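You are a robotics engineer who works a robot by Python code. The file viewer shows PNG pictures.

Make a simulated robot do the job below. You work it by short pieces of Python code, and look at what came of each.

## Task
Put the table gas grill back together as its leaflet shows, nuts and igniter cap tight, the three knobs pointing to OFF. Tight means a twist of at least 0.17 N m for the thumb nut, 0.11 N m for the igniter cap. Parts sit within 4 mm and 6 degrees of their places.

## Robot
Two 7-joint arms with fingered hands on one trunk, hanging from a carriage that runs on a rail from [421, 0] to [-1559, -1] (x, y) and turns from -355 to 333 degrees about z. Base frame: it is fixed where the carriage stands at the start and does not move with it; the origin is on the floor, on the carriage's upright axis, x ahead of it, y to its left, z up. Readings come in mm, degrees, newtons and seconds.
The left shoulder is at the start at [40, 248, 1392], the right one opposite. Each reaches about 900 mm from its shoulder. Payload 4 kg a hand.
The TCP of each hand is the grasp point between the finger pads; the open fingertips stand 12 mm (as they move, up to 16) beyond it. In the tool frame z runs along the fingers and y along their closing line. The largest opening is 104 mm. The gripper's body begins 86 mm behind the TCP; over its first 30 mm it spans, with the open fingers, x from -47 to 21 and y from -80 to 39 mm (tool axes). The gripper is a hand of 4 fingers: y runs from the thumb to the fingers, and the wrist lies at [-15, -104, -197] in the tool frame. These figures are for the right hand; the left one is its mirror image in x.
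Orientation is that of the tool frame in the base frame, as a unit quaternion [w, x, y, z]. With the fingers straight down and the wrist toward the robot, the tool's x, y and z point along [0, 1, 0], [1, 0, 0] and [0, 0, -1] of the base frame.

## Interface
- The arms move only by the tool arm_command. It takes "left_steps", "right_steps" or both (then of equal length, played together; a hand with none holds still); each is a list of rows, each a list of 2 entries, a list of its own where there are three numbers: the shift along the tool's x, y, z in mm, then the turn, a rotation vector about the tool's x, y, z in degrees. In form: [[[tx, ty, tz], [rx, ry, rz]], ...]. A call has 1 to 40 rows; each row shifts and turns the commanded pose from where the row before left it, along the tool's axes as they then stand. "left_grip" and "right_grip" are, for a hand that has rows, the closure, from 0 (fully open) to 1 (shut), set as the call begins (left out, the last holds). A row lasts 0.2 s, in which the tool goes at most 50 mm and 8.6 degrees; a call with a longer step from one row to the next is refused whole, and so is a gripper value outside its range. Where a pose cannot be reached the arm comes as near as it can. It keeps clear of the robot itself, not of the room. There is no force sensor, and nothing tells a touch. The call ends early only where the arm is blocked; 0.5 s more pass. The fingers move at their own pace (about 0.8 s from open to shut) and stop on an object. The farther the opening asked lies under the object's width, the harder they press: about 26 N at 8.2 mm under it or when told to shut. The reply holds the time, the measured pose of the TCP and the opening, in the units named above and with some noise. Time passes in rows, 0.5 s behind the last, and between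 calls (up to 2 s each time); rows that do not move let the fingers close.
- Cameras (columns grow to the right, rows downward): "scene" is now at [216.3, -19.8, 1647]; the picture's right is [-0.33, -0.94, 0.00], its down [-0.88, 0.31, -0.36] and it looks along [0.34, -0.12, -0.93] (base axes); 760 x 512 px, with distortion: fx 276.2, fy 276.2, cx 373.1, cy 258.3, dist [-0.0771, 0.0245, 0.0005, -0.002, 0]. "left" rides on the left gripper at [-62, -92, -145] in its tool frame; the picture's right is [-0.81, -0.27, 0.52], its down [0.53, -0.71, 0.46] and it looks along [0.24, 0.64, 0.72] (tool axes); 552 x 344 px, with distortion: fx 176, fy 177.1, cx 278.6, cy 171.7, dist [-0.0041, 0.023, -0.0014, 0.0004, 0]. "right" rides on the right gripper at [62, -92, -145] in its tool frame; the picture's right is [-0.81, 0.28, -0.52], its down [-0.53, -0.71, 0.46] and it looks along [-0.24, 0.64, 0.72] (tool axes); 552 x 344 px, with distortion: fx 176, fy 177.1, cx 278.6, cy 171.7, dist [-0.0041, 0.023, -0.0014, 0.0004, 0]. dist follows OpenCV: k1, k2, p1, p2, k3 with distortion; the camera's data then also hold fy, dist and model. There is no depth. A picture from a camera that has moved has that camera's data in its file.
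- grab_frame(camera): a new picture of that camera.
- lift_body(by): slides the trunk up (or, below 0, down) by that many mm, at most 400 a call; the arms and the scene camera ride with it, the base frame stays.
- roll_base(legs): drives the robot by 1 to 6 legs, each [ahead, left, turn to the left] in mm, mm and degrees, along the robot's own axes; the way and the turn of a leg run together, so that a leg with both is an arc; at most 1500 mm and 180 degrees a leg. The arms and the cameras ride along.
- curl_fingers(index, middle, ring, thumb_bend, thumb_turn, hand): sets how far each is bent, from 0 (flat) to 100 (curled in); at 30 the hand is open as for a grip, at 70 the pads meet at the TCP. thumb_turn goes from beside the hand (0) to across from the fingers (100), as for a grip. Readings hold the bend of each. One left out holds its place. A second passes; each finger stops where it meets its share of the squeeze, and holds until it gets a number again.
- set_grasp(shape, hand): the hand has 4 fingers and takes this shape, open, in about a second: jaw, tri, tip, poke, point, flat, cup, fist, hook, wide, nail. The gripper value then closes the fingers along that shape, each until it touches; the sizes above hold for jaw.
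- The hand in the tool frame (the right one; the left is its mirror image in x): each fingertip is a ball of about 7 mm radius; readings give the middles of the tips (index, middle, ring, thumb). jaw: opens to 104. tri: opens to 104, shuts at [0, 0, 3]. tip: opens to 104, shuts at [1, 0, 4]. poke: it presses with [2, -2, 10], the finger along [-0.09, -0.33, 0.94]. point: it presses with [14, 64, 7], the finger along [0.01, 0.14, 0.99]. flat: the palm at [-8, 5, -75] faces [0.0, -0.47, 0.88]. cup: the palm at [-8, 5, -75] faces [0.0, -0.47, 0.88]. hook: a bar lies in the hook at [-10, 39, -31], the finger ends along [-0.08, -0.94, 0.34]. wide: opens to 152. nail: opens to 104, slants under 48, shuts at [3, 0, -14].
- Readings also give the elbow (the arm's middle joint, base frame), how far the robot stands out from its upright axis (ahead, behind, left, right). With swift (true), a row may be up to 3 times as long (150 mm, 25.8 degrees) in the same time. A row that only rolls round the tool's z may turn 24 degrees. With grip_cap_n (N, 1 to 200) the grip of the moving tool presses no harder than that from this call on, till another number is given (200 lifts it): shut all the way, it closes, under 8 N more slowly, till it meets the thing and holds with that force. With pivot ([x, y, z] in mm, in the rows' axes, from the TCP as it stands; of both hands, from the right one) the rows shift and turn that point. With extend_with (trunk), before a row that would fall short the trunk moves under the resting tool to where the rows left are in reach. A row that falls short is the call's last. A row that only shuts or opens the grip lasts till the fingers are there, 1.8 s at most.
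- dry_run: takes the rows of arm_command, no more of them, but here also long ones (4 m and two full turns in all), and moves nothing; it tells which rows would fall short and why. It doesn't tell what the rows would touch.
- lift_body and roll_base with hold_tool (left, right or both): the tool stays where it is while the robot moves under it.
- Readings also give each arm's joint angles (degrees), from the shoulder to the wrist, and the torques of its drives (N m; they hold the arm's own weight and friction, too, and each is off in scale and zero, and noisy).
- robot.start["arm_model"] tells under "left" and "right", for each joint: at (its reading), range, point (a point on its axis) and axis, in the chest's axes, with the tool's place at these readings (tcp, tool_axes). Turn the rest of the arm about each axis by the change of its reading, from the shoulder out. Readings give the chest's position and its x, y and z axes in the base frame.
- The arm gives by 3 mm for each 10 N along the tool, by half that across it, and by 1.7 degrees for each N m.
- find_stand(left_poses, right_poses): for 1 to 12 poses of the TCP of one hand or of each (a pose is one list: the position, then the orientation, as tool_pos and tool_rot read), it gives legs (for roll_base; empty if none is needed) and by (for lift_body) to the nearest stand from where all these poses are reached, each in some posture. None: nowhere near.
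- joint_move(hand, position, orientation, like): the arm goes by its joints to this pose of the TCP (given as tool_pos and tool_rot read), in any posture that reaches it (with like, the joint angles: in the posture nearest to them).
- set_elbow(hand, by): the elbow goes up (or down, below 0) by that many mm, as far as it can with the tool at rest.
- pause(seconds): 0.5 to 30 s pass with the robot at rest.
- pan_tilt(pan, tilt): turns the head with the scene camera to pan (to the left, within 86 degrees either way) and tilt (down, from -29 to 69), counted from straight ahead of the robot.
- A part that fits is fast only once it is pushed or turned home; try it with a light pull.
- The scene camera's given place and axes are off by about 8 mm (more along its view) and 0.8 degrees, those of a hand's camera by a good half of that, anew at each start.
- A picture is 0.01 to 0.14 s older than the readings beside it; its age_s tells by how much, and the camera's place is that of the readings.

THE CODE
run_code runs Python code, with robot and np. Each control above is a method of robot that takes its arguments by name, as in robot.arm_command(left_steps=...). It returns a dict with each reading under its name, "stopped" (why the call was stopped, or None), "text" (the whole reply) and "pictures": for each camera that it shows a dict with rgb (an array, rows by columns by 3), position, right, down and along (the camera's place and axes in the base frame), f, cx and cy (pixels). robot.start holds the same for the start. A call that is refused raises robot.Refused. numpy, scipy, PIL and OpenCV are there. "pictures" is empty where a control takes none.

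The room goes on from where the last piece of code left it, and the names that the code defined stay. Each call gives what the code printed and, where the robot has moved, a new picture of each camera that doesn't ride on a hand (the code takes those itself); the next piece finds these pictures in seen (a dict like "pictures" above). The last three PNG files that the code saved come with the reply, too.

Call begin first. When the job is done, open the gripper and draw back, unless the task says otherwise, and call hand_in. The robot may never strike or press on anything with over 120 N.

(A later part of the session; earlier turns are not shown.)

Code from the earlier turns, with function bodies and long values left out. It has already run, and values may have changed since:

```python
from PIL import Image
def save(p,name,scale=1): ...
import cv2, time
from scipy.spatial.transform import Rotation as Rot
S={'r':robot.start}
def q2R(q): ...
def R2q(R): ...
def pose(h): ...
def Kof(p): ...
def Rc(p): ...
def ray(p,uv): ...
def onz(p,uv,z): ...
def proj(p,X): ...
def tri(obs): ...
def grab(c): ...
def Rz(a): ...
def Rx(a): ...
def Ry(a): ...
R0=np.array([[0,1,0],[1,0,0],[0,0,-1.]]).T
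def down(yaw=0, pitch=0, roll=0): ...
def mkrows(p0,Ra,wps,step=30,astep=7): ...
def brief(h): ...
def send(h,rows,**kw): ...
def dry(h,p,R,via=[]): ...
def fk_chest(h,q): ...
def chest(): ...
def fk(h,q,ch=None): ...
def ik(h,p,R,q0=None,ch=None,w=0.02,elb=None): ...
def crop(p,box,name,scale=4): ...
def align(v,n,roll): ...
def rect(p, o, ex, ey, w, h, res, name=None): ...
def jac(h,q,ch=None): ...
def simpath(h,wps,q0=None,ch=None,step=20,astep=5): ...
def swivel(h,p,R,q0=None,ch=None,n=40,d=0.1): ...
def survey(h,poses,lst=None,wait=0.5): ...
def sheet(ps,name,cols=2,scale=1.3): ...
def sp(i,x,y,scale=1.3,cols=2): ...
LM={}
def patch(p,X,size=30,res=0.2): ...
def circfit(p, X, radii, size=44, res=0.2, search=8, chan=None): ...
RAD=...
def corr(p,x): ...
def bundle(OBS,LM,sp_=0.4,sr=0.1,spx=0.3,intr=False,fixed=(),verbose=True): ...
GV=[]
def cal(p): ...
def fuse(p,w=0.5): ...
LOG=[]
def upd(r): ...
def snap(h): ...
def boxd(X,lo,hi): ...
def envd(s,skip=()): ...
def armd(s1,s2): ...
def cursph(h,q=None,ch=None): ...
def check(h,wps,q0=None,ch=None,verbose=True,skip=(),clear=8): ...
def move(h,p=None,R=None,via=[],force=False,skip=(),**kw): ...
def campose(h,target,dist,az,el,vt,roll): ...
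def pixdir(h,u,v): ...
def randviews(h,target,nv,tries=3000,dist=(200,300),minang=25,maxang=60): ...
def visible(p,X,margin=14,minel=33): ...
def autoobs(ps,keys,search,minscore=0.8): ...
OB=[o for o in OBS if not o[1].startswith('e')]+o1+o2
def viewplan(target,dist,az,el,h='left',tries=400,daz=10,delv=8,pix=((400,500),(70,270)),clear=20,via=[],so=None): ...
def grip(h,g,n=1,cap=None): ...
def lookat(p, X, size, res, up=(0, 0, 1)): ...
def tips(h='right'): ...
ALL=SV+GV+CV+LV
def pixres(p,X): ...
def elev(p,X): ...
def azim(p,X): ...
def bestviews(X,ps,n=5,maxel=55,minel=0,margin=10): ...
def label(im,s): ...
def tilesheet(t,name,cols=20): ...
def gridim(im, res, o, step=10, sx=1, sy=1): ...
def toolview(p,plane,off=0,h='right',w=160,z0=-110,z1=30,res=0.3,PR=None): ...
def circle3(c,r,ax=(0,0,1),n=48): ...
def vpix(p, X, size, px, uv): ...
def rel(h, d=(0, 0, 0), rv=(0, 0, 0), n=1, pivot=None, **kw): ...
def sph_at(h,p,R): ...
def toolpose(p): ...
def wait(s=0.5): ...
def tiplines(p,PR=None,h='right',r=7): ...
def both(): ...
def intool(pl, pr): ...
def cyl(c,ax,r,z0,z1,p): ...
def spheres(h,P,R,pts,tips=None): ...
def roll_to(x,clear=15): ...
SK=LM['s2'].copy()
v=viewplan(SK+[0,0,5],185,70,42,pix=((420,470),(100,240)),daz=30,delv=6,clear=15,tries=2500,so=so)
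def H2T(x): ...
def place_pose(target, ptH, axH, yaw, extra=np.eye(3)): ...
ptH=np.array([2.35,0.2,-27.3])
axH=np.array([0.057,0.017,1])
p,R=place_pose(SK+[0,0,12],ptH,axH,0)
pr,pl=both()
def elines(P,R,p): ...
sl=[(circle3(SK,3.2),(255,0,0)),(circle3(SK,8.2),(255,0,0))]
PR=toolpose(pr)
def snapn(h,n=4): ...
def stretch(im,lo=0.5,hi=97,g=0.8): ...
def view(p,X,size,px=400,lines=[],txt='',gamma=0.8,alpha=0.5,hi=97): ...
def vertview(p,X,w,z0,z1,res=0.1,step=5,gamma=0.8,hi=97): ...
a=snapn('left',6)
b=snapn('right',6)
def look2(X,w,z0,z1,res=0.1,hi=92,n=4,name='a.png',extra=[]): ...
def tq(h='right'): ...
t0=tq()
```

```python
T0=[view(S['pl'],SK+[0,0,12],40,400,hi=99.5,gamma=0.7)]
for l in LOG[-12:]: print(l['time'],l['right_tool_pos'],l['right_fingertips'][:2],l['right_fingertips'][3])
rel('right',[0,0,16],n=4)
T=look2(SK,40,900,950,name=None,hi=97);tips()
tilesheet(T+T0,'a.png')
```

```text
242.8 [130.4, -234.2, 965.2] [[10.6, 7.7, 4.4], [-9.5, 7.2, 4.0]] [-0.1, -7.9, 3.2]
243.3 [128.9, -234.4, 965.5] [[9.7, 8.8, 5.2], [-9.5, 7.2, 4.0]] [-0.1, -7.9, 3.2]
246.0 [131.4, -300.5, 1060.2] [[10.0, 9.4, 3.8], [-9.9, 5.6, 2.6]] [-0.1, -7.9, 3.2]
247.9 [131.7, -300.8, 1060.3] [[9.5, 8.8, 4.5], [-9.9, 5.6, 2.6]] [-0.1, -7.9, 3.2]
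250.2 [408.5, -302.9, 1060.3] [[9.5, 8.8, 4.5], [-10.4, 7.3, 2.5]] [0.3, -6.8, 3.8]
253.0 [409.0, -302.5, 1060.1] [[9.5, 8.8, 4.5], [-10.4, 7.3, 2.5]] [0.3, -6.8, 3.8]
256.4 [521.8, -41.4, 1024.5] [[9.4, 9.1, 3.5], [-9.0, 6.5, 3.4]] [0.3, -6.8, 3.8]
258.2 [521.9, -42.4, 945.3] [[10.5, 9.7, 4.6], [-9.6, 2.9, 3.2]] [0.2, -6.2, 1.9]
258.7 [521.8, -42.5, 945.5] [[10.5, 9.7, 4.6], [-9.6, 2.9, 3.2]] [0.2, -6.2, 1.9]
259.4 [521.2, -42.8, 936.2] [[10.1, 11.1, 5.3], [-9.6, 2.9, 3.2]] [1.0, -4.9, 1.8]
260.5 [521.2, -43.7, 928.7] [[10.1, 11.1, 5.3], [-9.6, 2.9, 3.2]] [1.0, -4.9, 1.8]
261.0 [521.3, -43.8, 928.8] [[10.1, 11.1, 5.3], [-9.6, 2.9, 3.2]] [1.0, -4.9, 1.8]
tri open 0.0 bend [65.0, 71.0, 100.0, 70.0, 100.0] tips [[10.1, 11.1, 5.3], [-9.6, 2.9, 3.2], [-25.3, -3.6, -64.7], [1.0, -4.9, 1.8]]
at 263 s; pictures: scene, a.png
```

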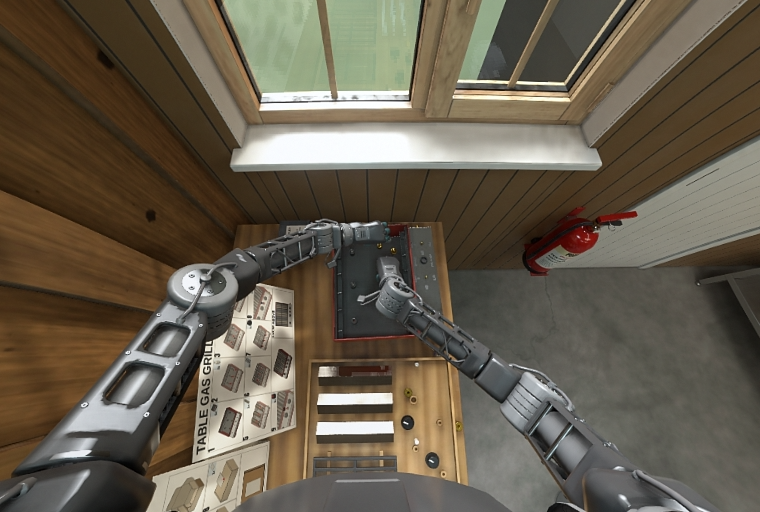

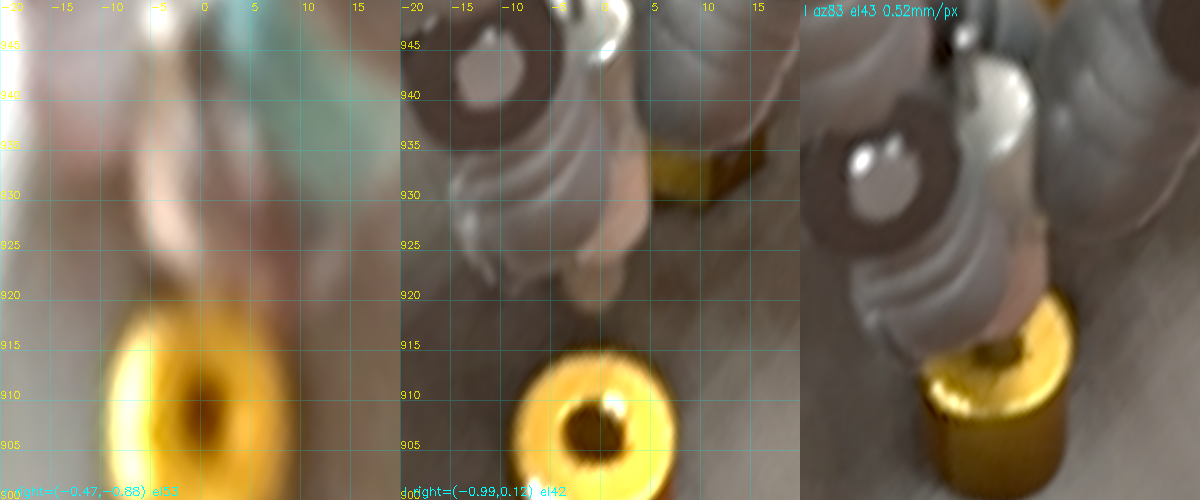

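```python
rel('right',rv=[0,-3.5,0],n=2,pivot=H2T([3.8,0.2,-27]))
rel('right',[0,0,-16],n=6)
T=look2(SK,40,895,945,name=None,hi=97);t0=tq();tips();brief('right')
rel('right',[0,0,-6],n=4)
T+=look2(SK,40,895,945,name=None,hi=97);tips();print(tq()-t0);brief('right')
tilesheet([T[1],T[3],T[2]],'a.png')
```

```text
tri open 0.0 bend [65.0, 71.0, 100.0, 71.0, 100.0] tips [[10.7, 11.0, 5.2], [-9.6, 2.9, 3.2], [-25.3, -3.6, -64.7], [1.0, -4.9, 1.8]]
right t 265.7 pos [520.8 -41.8 930.1] yaw 0.1 z [0.116, 0.017, -0.993] open 0.0 q [11.0, 15.0, -55.0, 80.8, -23.2, -51.4, 69.3] elb [170.0, -310.3, 1228.7]
tri open 0.0 bend [65.0, 71.0, 100.0, 71.0, 100.0] tips [[10.7, 11.0, 5.2], [-9.6, 2.9, 3.2], [-25.3, -3.6, -64.7], [1.0, -4.9, 1.8]]
[-0.   0.3  0.3 -0.1 -0.  -0.1  0. ]
right t 267.3 pos [520.2 -42.7 923.4] yaw 0.1 z [0.116, 0.017, -0.993] open 0.0 q [11.0, 14.6, -54.9, 79.5, -23.8, -50.4, 69.9] elb [170.0, -304.3, 1228.4]
at 267 s; pictures: scene, a.png
```

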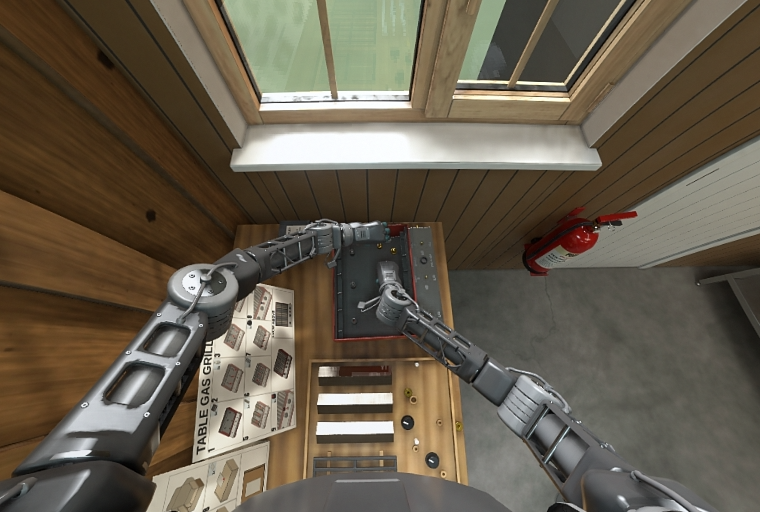

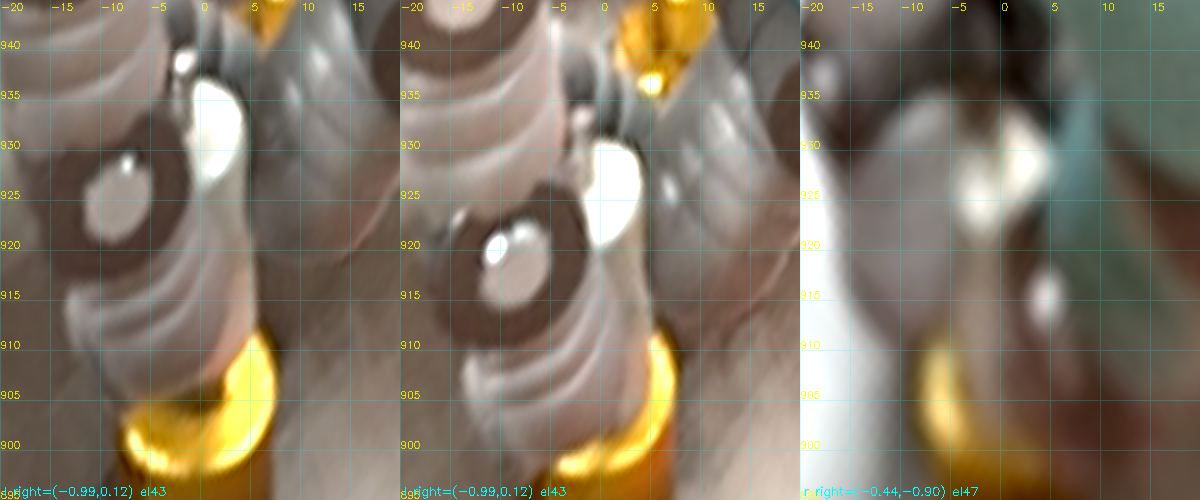

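```python
rel('right',[0,0,-3],n=3);wait();tips();print(tq()-t0);brief('right')
T=[look2(SK,40,895,945,name=None,hi=97)[1]]
grip('right',0.76,n=2);tips()
rel('right',[0,0,50],n=4)
T+=look2(SK,40,895,945,name=None,hi=99)
tilesheet(T,'a.png')
```

```text
tri open 0.0 bend [65.0, 71.0, 100.0, 71.0, 100.0] tips [[10.0, 9.6, 5.8], [-10.0, 2.0, 3.1], [-25.3, -3.6, -64.7], [-0.8, -5.1, 2.0]]
[-0.9 -0.  -0.9 -0.5  0.2  0.2  0.1]
right t 268.6 pos [520.7 -43.1 922. ] yaw -0.1 z [0.119, 0.017, -0.993] open 0.0 q [11.0, 14.4, -54.9, 79.2, -24.1, -50.3, 70.1] elb [174.1, -305.4, 1227.7]
tri open 27.2 bend [60.0, 60.0, 95.0, 59.0, 100.0] tips [[8.8, 20.4, 3.8], [-9.0, 20.3, 3.7], [-24.6, -7.0, -54.9], [-0.1, -19.9, 2.6]]
at 272 s; pictures: scene, a.png
```

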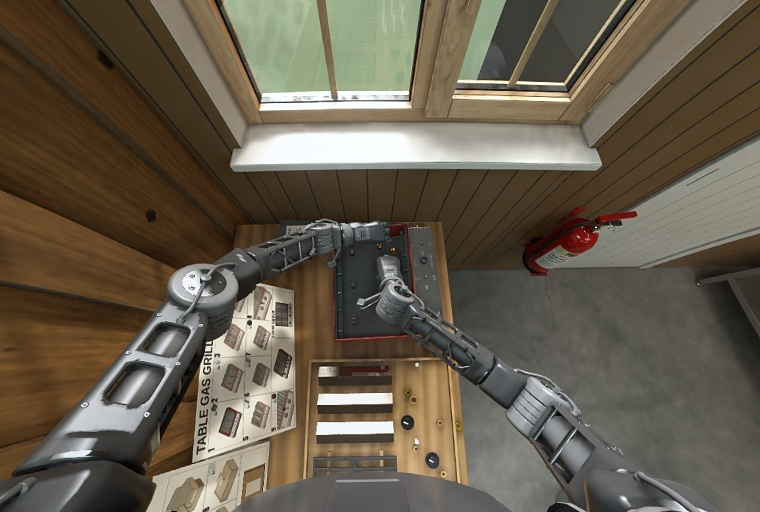

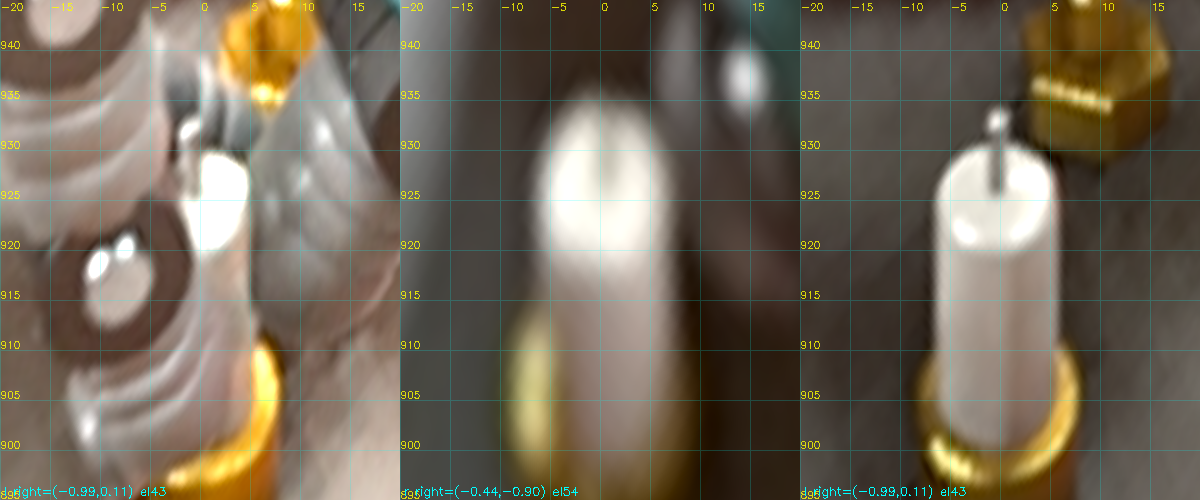

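```python
G=SK+[-1.8,0,17.5]
move('right',G+[0,0,30],down(0),skip=('grill',));move('right',G,down(0),skip=('grill',),step=10)
grip('right',1,cap=3);tips()
t0=tq();rel('right',[0,0,4],n=4)
T=[look2(SK,40,895,945,name=None,hi=97)[1]];print(tq()-t0);tips();brief('right')
rel('right',[0,0,-4],n=3)
T+=[look2(SK,40,895,945,name=None,hi=97)[1]]
tilesheet(T,'a.png')
```

```text
right t 272.9 pos [524.8 -41.3 952.4] yaw -0.2 z [-0.003, -0.003, -1.0] open 27.0 q [14.2, 14.7, -53.8, 83.9, -11.8, -59.4, 60.5] elb [186.0, -305.4, 1235.0]
check right BAD margins [ 80.  36.  93.  63. 150.  58. 110.] err 0.0 {'table': -5, 'arm': 25} qend [ 14.  13. -54.  78. -14. -55.  62.]
Traceback (most recent call last):
  File "code49", line 3, in <module>
    move('right',G+[0,0,30],down(0),skip=('grill',));move('right',G,down(0),skip=('grill',),step=10)
                                                     ~~~~^^^^^^^^^^^^^^^^^^^^^^^^^^^^^^^^^^^^^^^^^^^
  File "code24", line 51, in move
    if not check(h,list(via)+[(p,R)],verbose=False,skip=skip) and not force: raise RuntimeError('path check failed')
                                                                             ^^^^^^^^^^^^^^^^^^^^^^^^^^^^^^^^^^^^^^^
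RuntimeError: path check failed
at 273 s; pictures: scene
```

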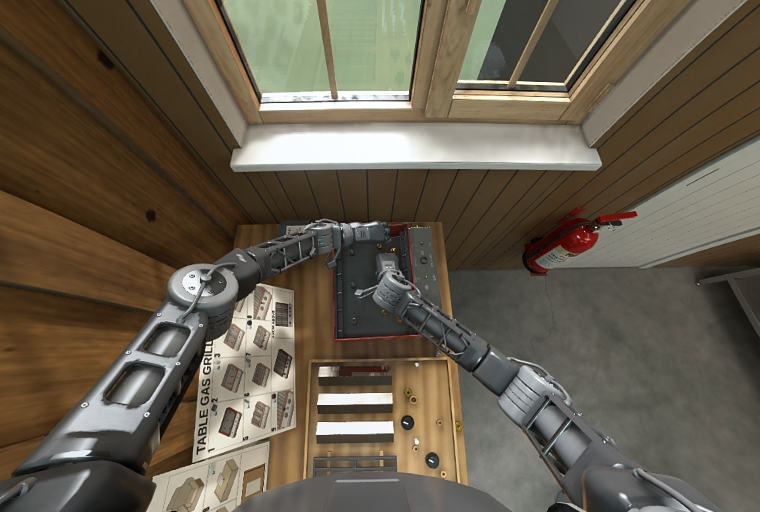

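```python
IN=('grill','table')
move('right',G,down(0),skip=IN,step=10)
grip('right',1,cap=3);tips()
t0=tq();rel('right',[0,0,4],n=4)
T=[look2(SK,40,895,945,name=None,hi=97)[1]];print(tq()-t0);tips();brief('right')
rel('right',[0,0,-4],n=3)
T+=[look2(SK,40,895,945,name=None,hi=97)[1]]
tilesheet(T,'a.png')
```

```text
right t 274.1 pos [524.9 -41.9 924.9] yaw -0.2 z [0.0, 0.0, -1.0] open 27.0 q [14.2, 13.0, -54.0, 77.7, -13.7, -54.7, 62.1] elb [184.5, -296.5, 1230.1]
tri open 4.7 bend [69.0, 69.0, 97.0, 67.0, 100.0] tips [[9.3, 7.5, 4.8], [-7.9, 8.2, 3.5], [-24.8, -6.9, -57.8], [-0.5, -11.7, 2.3]]
[ 0.5  0.5  0.8  0.1 -0.1  0.1  0. ]
tri open 5.0 bend [69.0, 70.0, 98.0, 66.0, 100.0] tips [[9.3, 7.5, 4.8], [-8.7, 7.3, 3.8], [-24.8, -5.5, -60.4], [-0.4, -13.0, 3.4]]
right t 277.4 pos [524.  -42.3 928.8] yaw -0.2 z [0.0, 0.0, -1.0] open 5.0 q [14.0, 13.2, -53.8, 78.6, -13.5, -55.3, 61.8] elb [187.6, -296.7, 1230.6]
at 279 s; pictures: scene, a.png
```

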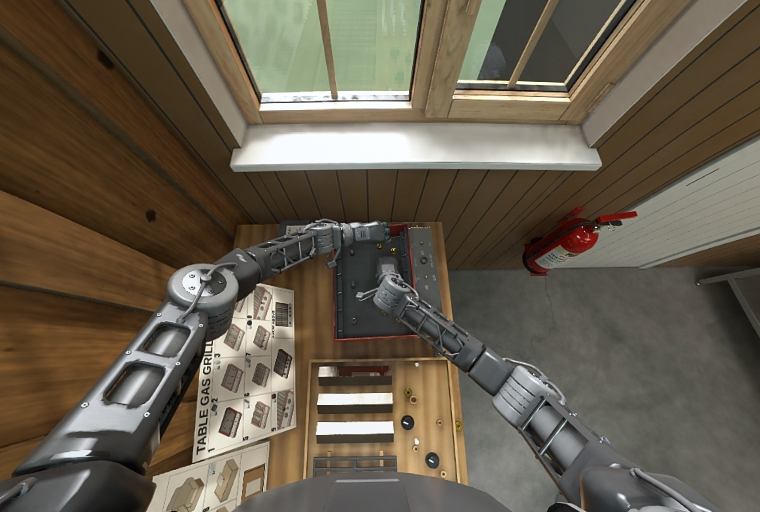

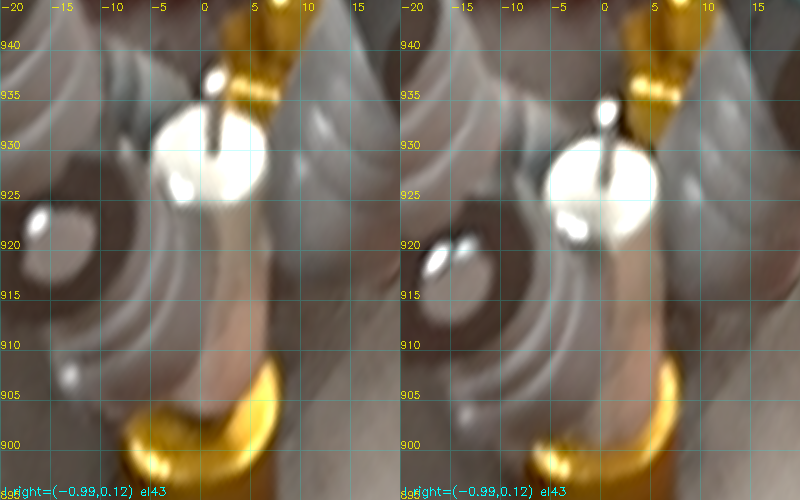

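```python
def force(h,dt):
    # tool force estimate (base axes) from a torque change
    P,R,pts,J=jac(h,S['r'][h+'_joint angles']);Jv=J[:3]/1000
    w=1/np.array([.3,.3,.2,.2,.06,.06,.05]);return -np.linalg.lstsq((Jv.T*w[:,None]),dt*w,rcond=None)[0]
rel('right',[0.7,0,0]);grip('right',1,cap=16);tips();t0=tq()
for i in range(3):
    rel('right',[0,0,-3],n=2);print(pose('right')[0],tq()-t0,force('right',tq()-t0));tips()
T=[look2(SK,40,895,945,name=None,hi=97)[1]]
rel('right',[0,0,5],n=2);grip('right',0.76,n=2);rel('right',[0,0,2]);grip('right',1,cap=3)
T+=[look2(SK,40,895,945,name=None,hi=97)[1]];brief('right')
rel('right',[0,0,3],n=3)
T+=[look2(SK,40,895,945,name=None,hi=97)[1]]
rel('right',[0,0,-4],n=3)
tilesheet(T,'a.png')
```

```text
tri open 3.5 bend [70.0, 70.0, 100.0, 67.0, 100.0] tips [[8.3, 6.3, 3.9], [-10.1, 7.0, 4.0], [-23.9, -5.2, -63.2], [0.3, -10.8, 1.4]]
[526.3 -41.9 923.6] [-1.6  0.6 -0.8 -1.2  0.2  0.1 -0. ] [-1.1 -1.2  4.7]
tri open 3.4 bend [71.0, 70.0, 100.0, 67.0, 100.0] tips [[8.6, 4.9, 3.1], [-8.6, 6.2, 4.3], [-25.6, -4.0, -64.6], [0.3, -10.8, 1.4]]
[526.8 -41.9 923.3] [-2.8  0.9 -1.4 -2.8  0.4 -0.  -0. ] [-2.  -1.6  9.2]
tri open 3.5 bend [71.0, 70.0, 100.0, 66.0, 100.0] tips [[8.6, 4.9, 3.1], [-8.6, 6.2, 4.3], [-25.6, -4.0, -64.6], [0.1, -11.0, 2.1]]
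[527.9 -41.4 922.6] [-5.   2.2 -2.4 -4.2  0.6  0.2  0.1] [-4.2 -3.4 15.8]
tri open 3.8 bend [71.0, 71.0, 100.0, 66.0, 100.0] tips [[8.8, 4.0, 3.1], [-8.8, 5.2, 4.4], [-25.6, -4.0, -64.6], [-0.7, -12.5, 2.9]]
right t 288.5 pos [526.7 -41.5 922.4] yaw -0.2 z [0.001, -0.001, -1.0] open 2.4 q [14.1, 12.5, -53.7, 77.1, -14.0, -54.4, 61.9] elb [188.1, -293.2, 1231.3]
at 291 s; pictures: scene, a.png
```

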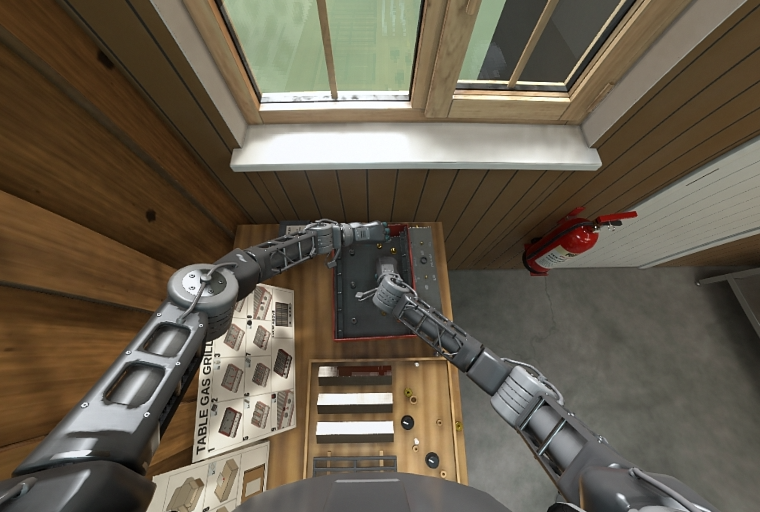

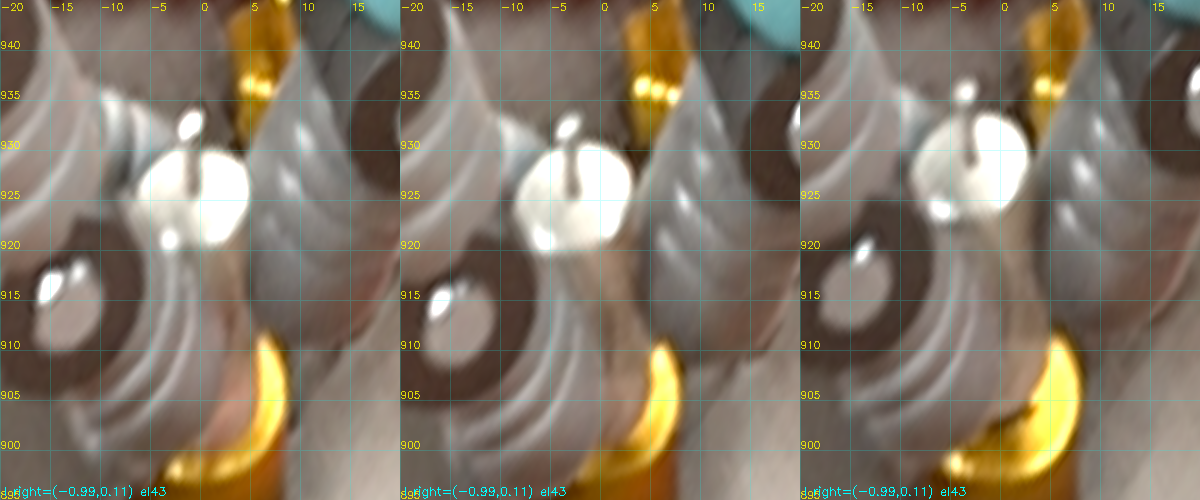

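```python
rel('right',[-1.5,0,-1],n=2);grip('right',0.76,n=2);rel('right',[0,0,60],n=4)
look2(SK,40,895,945,hi=99)
ALL+=[S['pr'],S['pl']] if False else []
```

```text
at 295 s; pictures: scene, a.png
```

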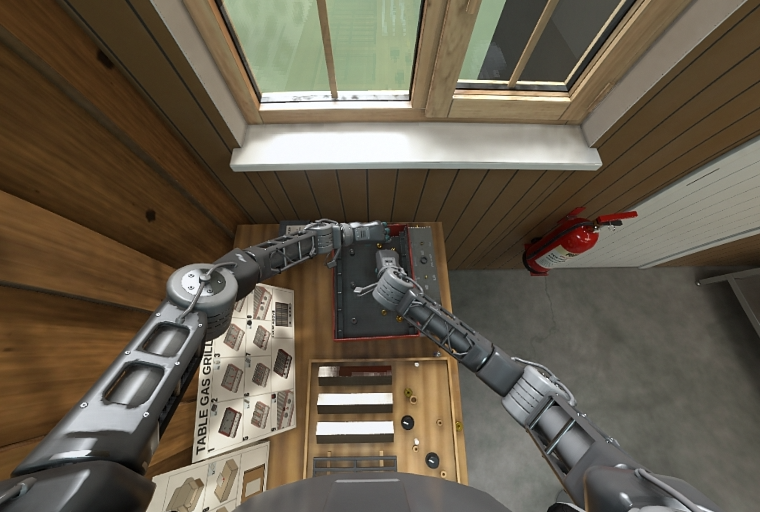

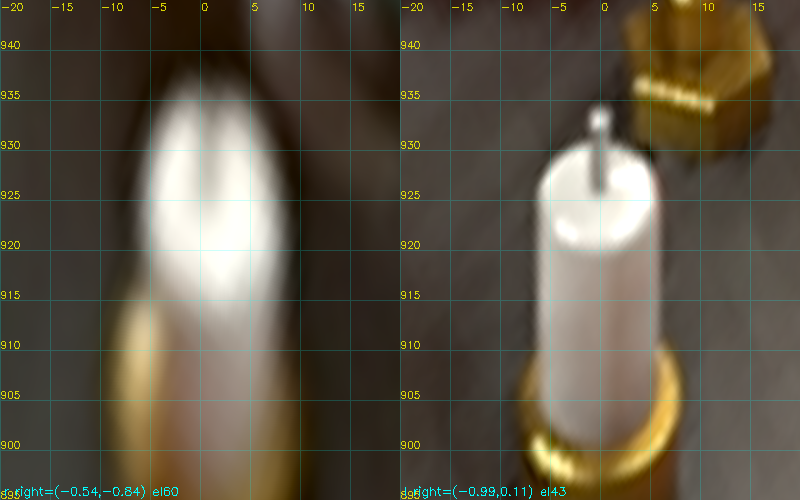

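```python
move('right',[480,-150,1080],down(0),skip=('grill',),via=[(pose('right')[0]+[0,0,70],None)])
move('right',[420,-380,1100],down(0))
IV=[]
def goview(target,dist,az,el,n=3,lst=None,h='left',**kw):
    kw.setdefault('pix',((400,460),(110,230)));kw.setdefault('tries',1500);kw.setdefault('clear',15)
    v=viewplan(target,dist,az,el,h=h,**kw)
    if v is None: return None
    move(h,*v,via=kw.get('via',[]),step=25,astep=6,quiet=True);wait();p=snapn(h,n);ALL.append(p)
    if lst is not None: lst.append(p)
    return p
for tg,d,az,el in(([630,-50,915],190,160,50),([610,50,920],180,-150,55),([500,55,920],180,-130,55),([390,50,920],180,-120,65),([400,-80,910],180,100,50),([500,-90,910],200,110,50)):
    p=goview(tg,d,az,el,lst=IV,daz=25,delv=8);print(p is not None and (p['position'],S['r']['left_elbow']))
def u8(p): q=dict(p);q['rgb']=stretch(p['rgb'],hi=97,g=0.75);return q
sheet([u8(p) for p in IV],'a.png',2,1.3)
```

```text
check right BAD margins [ 72.  40.  94.  24. 155.  41. 114.] err 0.0 {'arm': 2} qend [  6.  37. -43. 120.   1. -72.  54.]
Traceback (most recent call last):
  File "code53", line 2, in <module>
    move('right',[480,-150,1080],down(0),skip=('grill',),via=[(pose('right')[0]+[0,0,70],None)])
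    ~~~~^^^^^^^^^^^^^^^^^^^^^^^^^^^^^^^^^^^^^^^^^^^^^^^^^^^^^^^^^^^^^^^^^^^^^^^^^^^^^^^^^^^^^^^^
  File "code24", line 51, in move
    if not check(h,list(via)+[(p,R)],verbose=False,skip=skip) and not force: raise RuntimeError('path check failed')
                                                                             ^^^^^^^^^^^^^^^^^^^^^^^^^^^^^^^^^^^^^^^
RuntimeError: path check failed
at 295 s; pictures: none, as the robot has not moved
```

```python
move('right',[470,-200,1060],down(0),skip=('grill',),via=[([495,-55,1020],None)])
move('right',[420,-380,1100],down(0))
IV=[]
def goview(target,dist,az,el,n=3,lst=None,h='left',**kw):
    kw.setdefault('pix',((400,460),(110,230)));kw.setdefault('tries',1500);kw.setdefault('clear',15)
    v=viewplan(target,dist,az,el,h=h,**kw)
    if v is None: return None
    move(h,*v,via=kw.get('via',[]),step=25,astep=6,quiet=True);wait();p=snapn(h,n);ALL.append(p)
    if lst is not None: lst.append(p)
    return p
for tg,d,az,el in(([630,-50,915],190,160,50),([610,50,920],180,-150,55),([500,55,920],180,-130,55),([390,50,920],180,-120,65),([400,-80,910],180,100,50),([500,-90,910],200,110,50)):
    p=goview(tg,d,az,el,lst=IV,daz=25,delv=8);print(p is not None and (p['position'],S['r']['left_elbow']))
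def u8(p): q=dict(p);q['rgb']=stretch(p['rgb'],hi=97,g=0.75);return q
sheet([u8(p) for p in IV],'a.png',2,1.3)
```

```text
right t 296.8 pos [ 472.6 -200.6 1059.6] yaw 0.6 z [0.004, -0.001, -1.0] open 24.9 q [2.3, 45.8, -41.4, 119.2, 4.2, -64.0, 56.1] elb [123.5, -467.4, 1298.6]
right t 298.6 pos [ 418.  -380.9 1100.6] yaw -0.1 z [-0.004, 0.007, -1.0] open 24.9 q [-23.3, 92.6, -24.9, 126.3, 8.6, -34.8, 85.6] elb [116.1, -573.6, 1530.4]
(array([ 531.6,    6.2, 1069.8]), [268.3, 245.5, 1265.7])
(array([ 503.1,   33.3, 1062.1]), [193.2, 220.7, 1230.4])
(array([ 434.1,    7. , 1080.5]), [194.8, 216.0, 1227.3])
(array([ 315.2,   -9.9, 1072. ]), [72.5, 243.2, 1213.5])
(array([ 341.1,    2.7, 1056.5]), [205.6, 331.6, 1246.2])
(array([ 464.1,   18.6, 1073.7]), [332.2, 318.8, 1327.4])
at 313 s; pictures: scene, a.png
```

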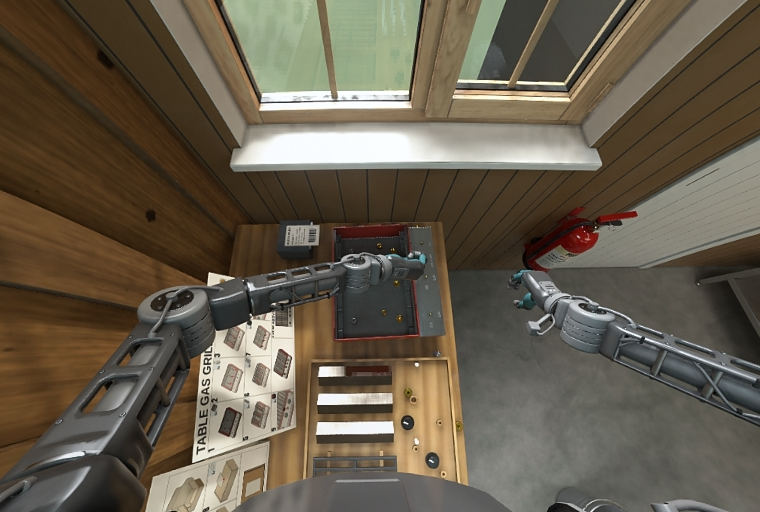

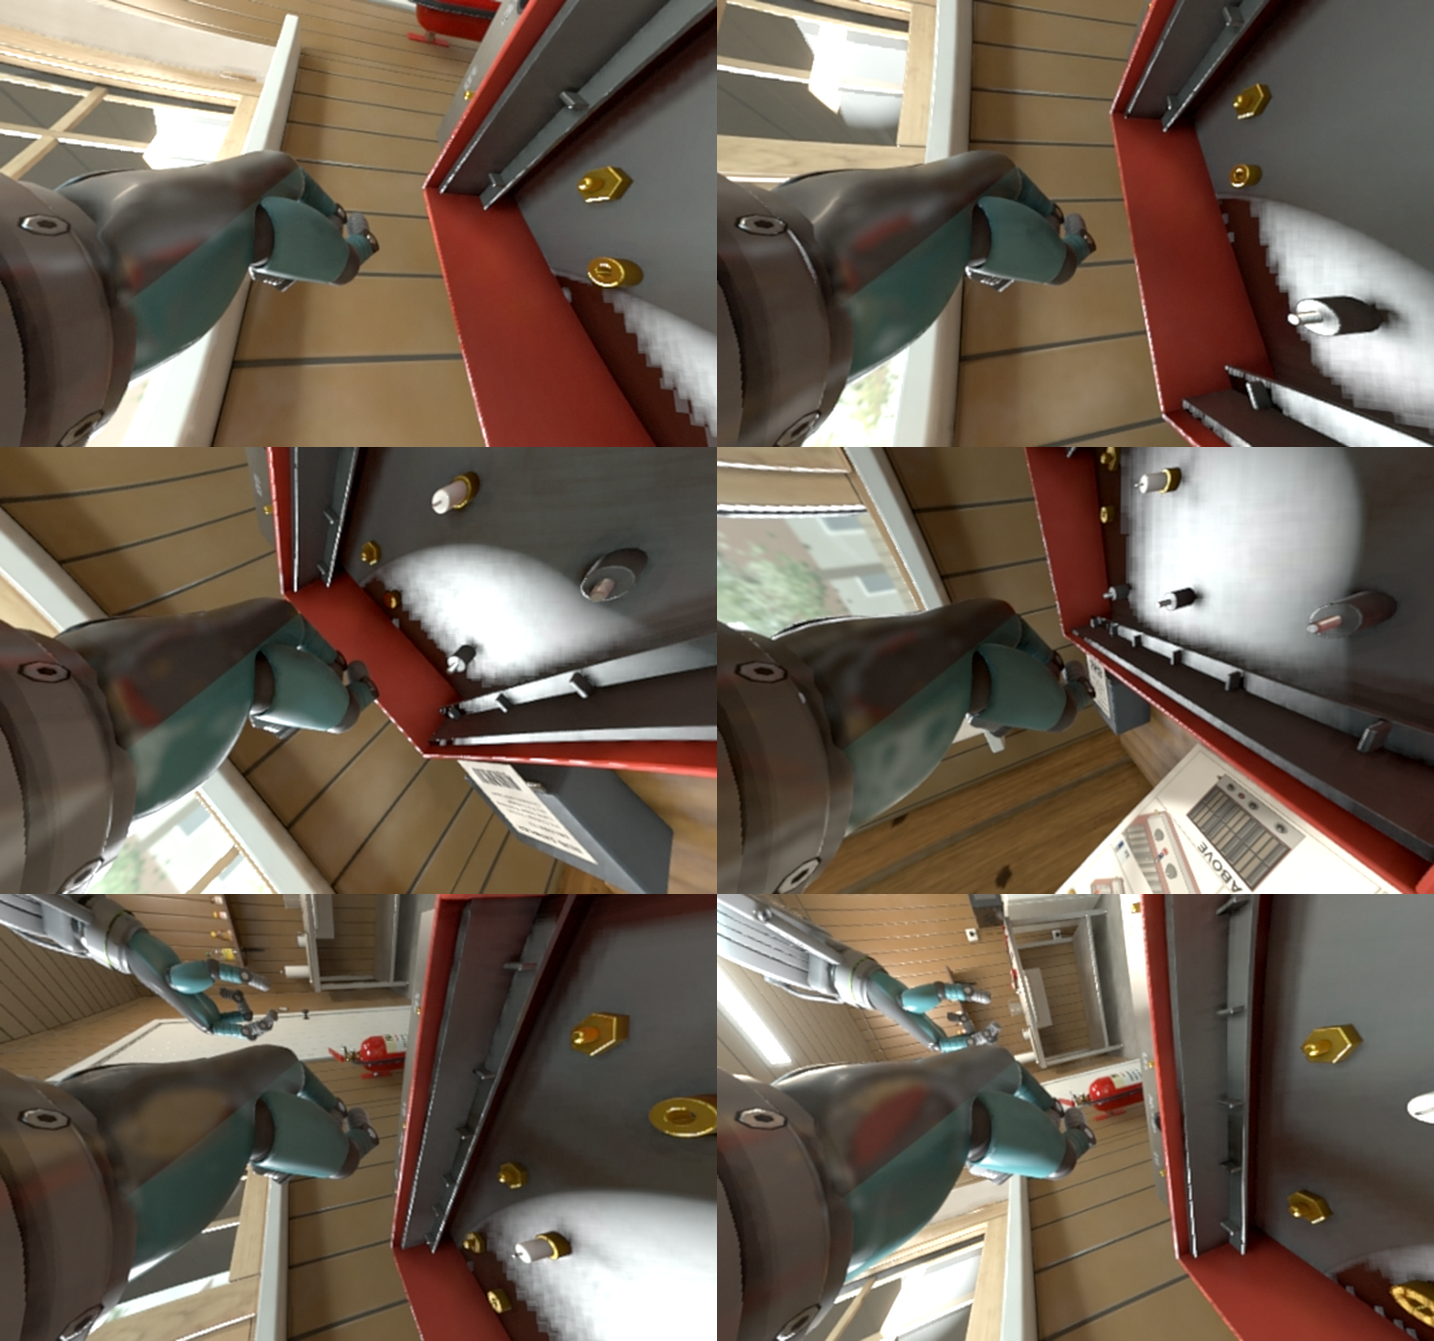

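```python
ip={'cFR':{0:(425,189),1:(1113,113),2:(283,593),4:(393,1246),5:(1178,1255)},
'ulF':{0:(444,193),1:(1128,118),2:(296,591),5:(1196,1256)},
'llF':{0:(487,208),1:(1166,130),2:(329,585),4:(434,1252),5:(1244,1252)},
'cFL':{1:(1163,414),2:(424,754),3:(1068,634)},
'llR':{1:(1227,368),2:(459,697)},
'p3t':{1:(1293,320),2:(452,668),3:(1107,597)},
'p3':{1:(1322,317),2:(458,662)},
'p2t':{2:(595,595),3:(1162,605)},
'p2':{2:(608,578),3:(1172,601)},
'j3t':{0:(584,183),1:(1238,103),5:(1294,1208)},
'flo':{0:(515,200),1:(1193,121),2:(350,574)},
}
for k,d in ip.items():
    X,res=tri([(cal(IV[i]),sp(i,*xy)) for i,xy in d.items()]);LM[k]=X;print(k,X,res)
o,t=autoobs(IV,['s1','s3'],2.5)
OB+=o
LM['s2e']=np.array([526.8,-41.5,925.7]);RAD['s2e']=[(6,-1)]
C,D,L,res=bundle(OB,LM);print({k:L[k] for k in('s1','s2','s3','j1','j2','j3')})
T=[vertview(cal(IV[0]),LM['j3'],40,885,935,hi=99),vertview(cal(IV[1]),LM['p3t'],40,885,935,hi=99),vertview(cal(IV[5]),LM['j2'],40,885,935,hi=99)]
tilesheet(T,'a.png')
```

```text
cFR [ 687.9 -128.5  978.2] [[-0.1, -1.0], [-0.6, 0.3], [0.5, -0.7], [-0.2, -0.2], [0.7, 1.5]]
ulF [ 680.7 -118.3  966.8] [[-1.1, -0.2], [-0.5, -0.5], [1.0, -0.2], [0.5, 0.3]]
llF [ 679.  -104.9  929.4] [[-0.0, -0.2], [0.1, -0.1], [0.2, -0.2], [-0.2, -0.2], [0.5, 0.9]]
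cFL [704.5 128.3 967.3] [[-0.0, -2.0], [0.3, -0.3], [-0.4, 0.7]]
llR [1027.9  239.4  630.7] [[5.0, 2.5], [-3.1, 0.6]]
p3t [623.7  60.7 920.6] [[2.5, 0.2], [-0.5, 1.8], [0.3, -0.9]]
p3 [617.2  58.5 912.9] [[-0.5, -0.6], [0.3, 0.1]]
p2t [504.4  55.3 922.3] [[0.9, 0.8], [0.1, -0.6]]
p2 [499.8  52.5 914.6] [[1.0, 0.9], [0.1, -0.7]]
j3t [628.  -90.7 902.5] [[-1.1, 0.6], [0.7, -1.2], [0.7, 0.4]]
flo [659.9 -98.1 915.1] [[5.3, 1.7], [0.6, 1.1], [-4.0, -0.4]]
left [1.11, 3.04, 7.72, 0.11, 0.82, -0.24, 0.0, -0.0, -0.0] sd [0.64, 0.6, 0.52, 0.11, 0.13, 0.11, 0.0, 0.0, 0.0]
right [0.92, 1.9, -7.84, -0.15, -0.33, 0.18, 0.0, -0.0, -0.0] sd [0.48, 0.52, 0.43, 0.09, 0.1, 0.09, 0.0, 0.0, 0.0]
rms px 0.118 pose dev rms [0.12, 0.17, 0.17, 0.05, 0.04, 0.04] cost 45.3
{'s1': array([410.4, -46.6, 906.4]), 's2': array([526.4, -41.6, 906. ]), 's3': array([643. , -36.7, 905. ]), 'j1': array([391.4, -95.3, 902.4]), 'j2': array([507.4, -90.4, 901.7]), 'j3': array([623.9, -86. , 898.7])}
at 313 s; pictures: a.png
```

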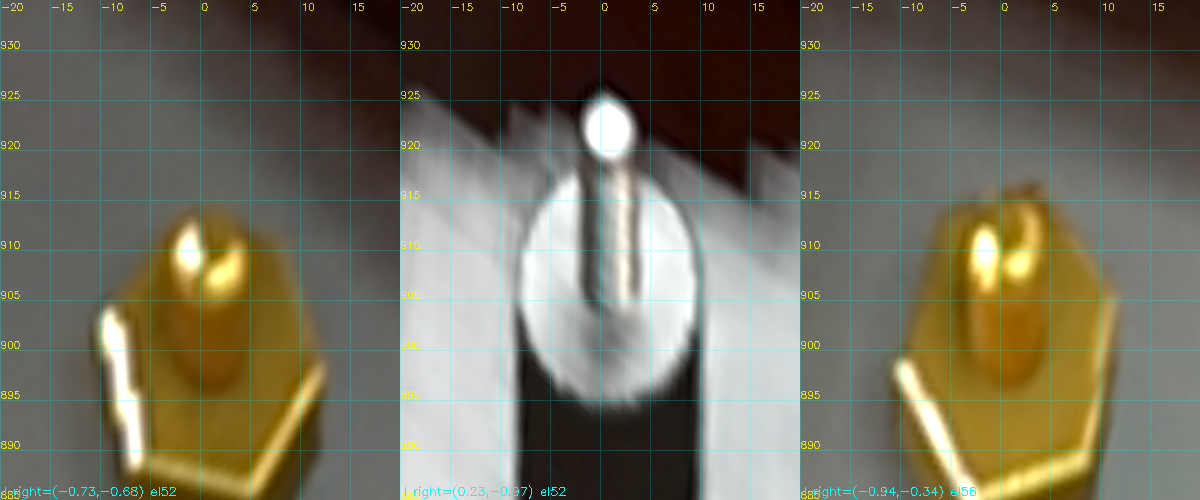

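```python
LM.update({k:L[k] for k in('s1','s2','s3','j1','j2','j3')});CAL={h:C[h][:6].copy() for h in C}
GF={'o':np.array([507.5,-90.5,0]),'th':2.38}
def g2w(u,v=None,z=None):
    X=np.array([u,v,z],float) if v is not None else np.array(u,float)
    return X@Rz(GF['th']).T+GF['o']
def w2g(X): return (np.array(X,float)-GF['o'])@Rz(GF['th'])
for k in('s1','s2','s3','j1','j2','j3','cFR','ulF','llF','k2','k3','tube'): print(k,w2g(LM[k]))
PV=145.;PZ=914.5
def postl(i,p): c=g2w(116.4*i,PV,PZ);return [circle3(c,9),circle3(c+[0,0,14],2.6),circle3(c,3)]
T=[]
for i,ps in((-1,[GV[0],GV[4],GV[5],IV[3]]),(0,[GV[1],GV[3],GV[7],IV[2]]),(1,[GV[1],GV[2],GV[3],IV[1]])):
    for p in ps: q=cal(p);T.append(view(q,g2w(116.4*i,PV,PZ+3),40,300,postl(i,q),hi=99,alpha=0.35))
tilesheet(T,'a.png',4)
```

```text
s1 [-95.2  47.9 906.4]
s2 [ 20.9  48.1 906. ]
s3 [137.6  48.1 905. ]
j1 [-116.2    0.   902.4]
j2 [ -0.1   0.1 901.7]
j3 [116.5  -0.4 898.7]
cFR [178.7 -45.4 978.2]
ulF [171.9 -35.  966.8]
llF [170.7 -21.5 929.4]
k2 [  0.9 -89.4 958.7]
k3 [117.1 -90.2 956.7]
tube [ 57.8 -89.  954.6]
at 313 s; pictures: a.png
```

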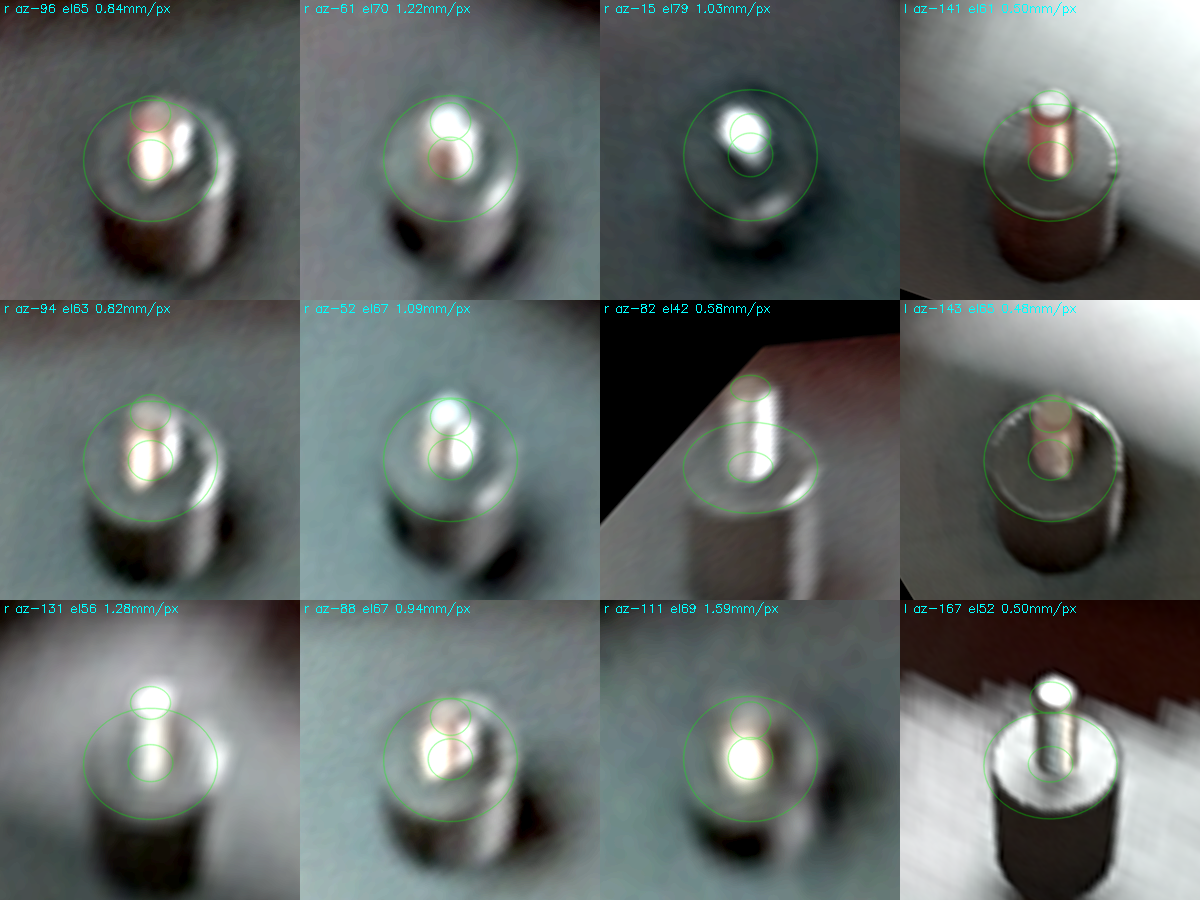

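```python
PV=144.6;PZ=915.2
GM=dict(U=176.5,V0=-42.5,V1=199.5,ZR=980.,UL=173,uV0=-34,uV1=191,ZU=967.,lV0=-21.5,lV1=178.5,ZL=930.)
def rectl(u0,u1,v0,v1,z): return g2w(np.array([[u0,v0,z],[u1,v0,z],[u1,v1,z],[u0,v1,z],[u0,v0,z]],float))
def dense(l,n=30): l=np.array(l);return np.vstack([np.linspace(a,b,n) for a,b in zip(l[:-1],l[1:])])
def drawon(p,lines,scale=2,name=None,box=None,alpha=0.6):
    im=cv2.resize(stretch(p['rgb'],hi=97,g=0.75),None,fx=scale,fy=scale,interpolation=cv2.INTER_CUBIC);ov=im.copy()
    for ln in lines:
        col=(0,255,0)
        if isinstance(ln,tuple): ln,col=ln
        X=dense(ln);c=(X-p['position'])@Rc(p);ok=(c[:,2]>5)&(np.hypot(c[:,0],c[:,1])<2.0*c[:,2])
        uv=(proj(p,X)+0.5)*scale-0.5
        for a,b,o1,o2 in zip(uv[:-1],uv[1:],ok[:-1],ok[1:]):
            if o1 and o2: cv2.line(ov,tuple(np.round(a*16).astype(int).tolist()),tuple(np.round(b*16).astype(int).tolist()),col,1,cv2.LINE_AA,4)
    im=cv2.addWeighted(im,1-alpha,ov,alpha,0)
    if box: im=im[int(box[1]*scale):int(box[3]*scale),int(box[0]*scale):int(box[2]*scale)]
    if name: Image.fromarray(im).save(name)
    return im
def gplane(p,z,u0,u1,v0,v1,res=0.3,step=10):
    im=stretch(rect(p,g2w(u0,v1,z),Rz(GF['th'])[:,0],-Rz(GF['th'])[:,1],u1-u0,v1-v0,res),hi=97,g=0.7)
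    return gridim(im,res,(u0,v1),step,1,-1)
T=[gplane(cal(GV[4]),980,-200,200,170,220),gplane(cal(GV[3]),980,-200,200,170,220),gplane(cal(IV[2]),980,-200,200,170,220),
   gplane(cal(GV[4]),980,-200,200,-65,-15),gplane(cal(IV[4]),980,-200,200,-65,-15),gplane(cal(IV[5]),980,-200,200,-65,-15),gplane(cal(GV[6]),980,-200,200,-65,-15),gplane(cal(GV[0]),980,-200,200,-65,-15)]
tilesheet(T,'a.png',1)
```

```text
at 313 s; pictures: a.png
```

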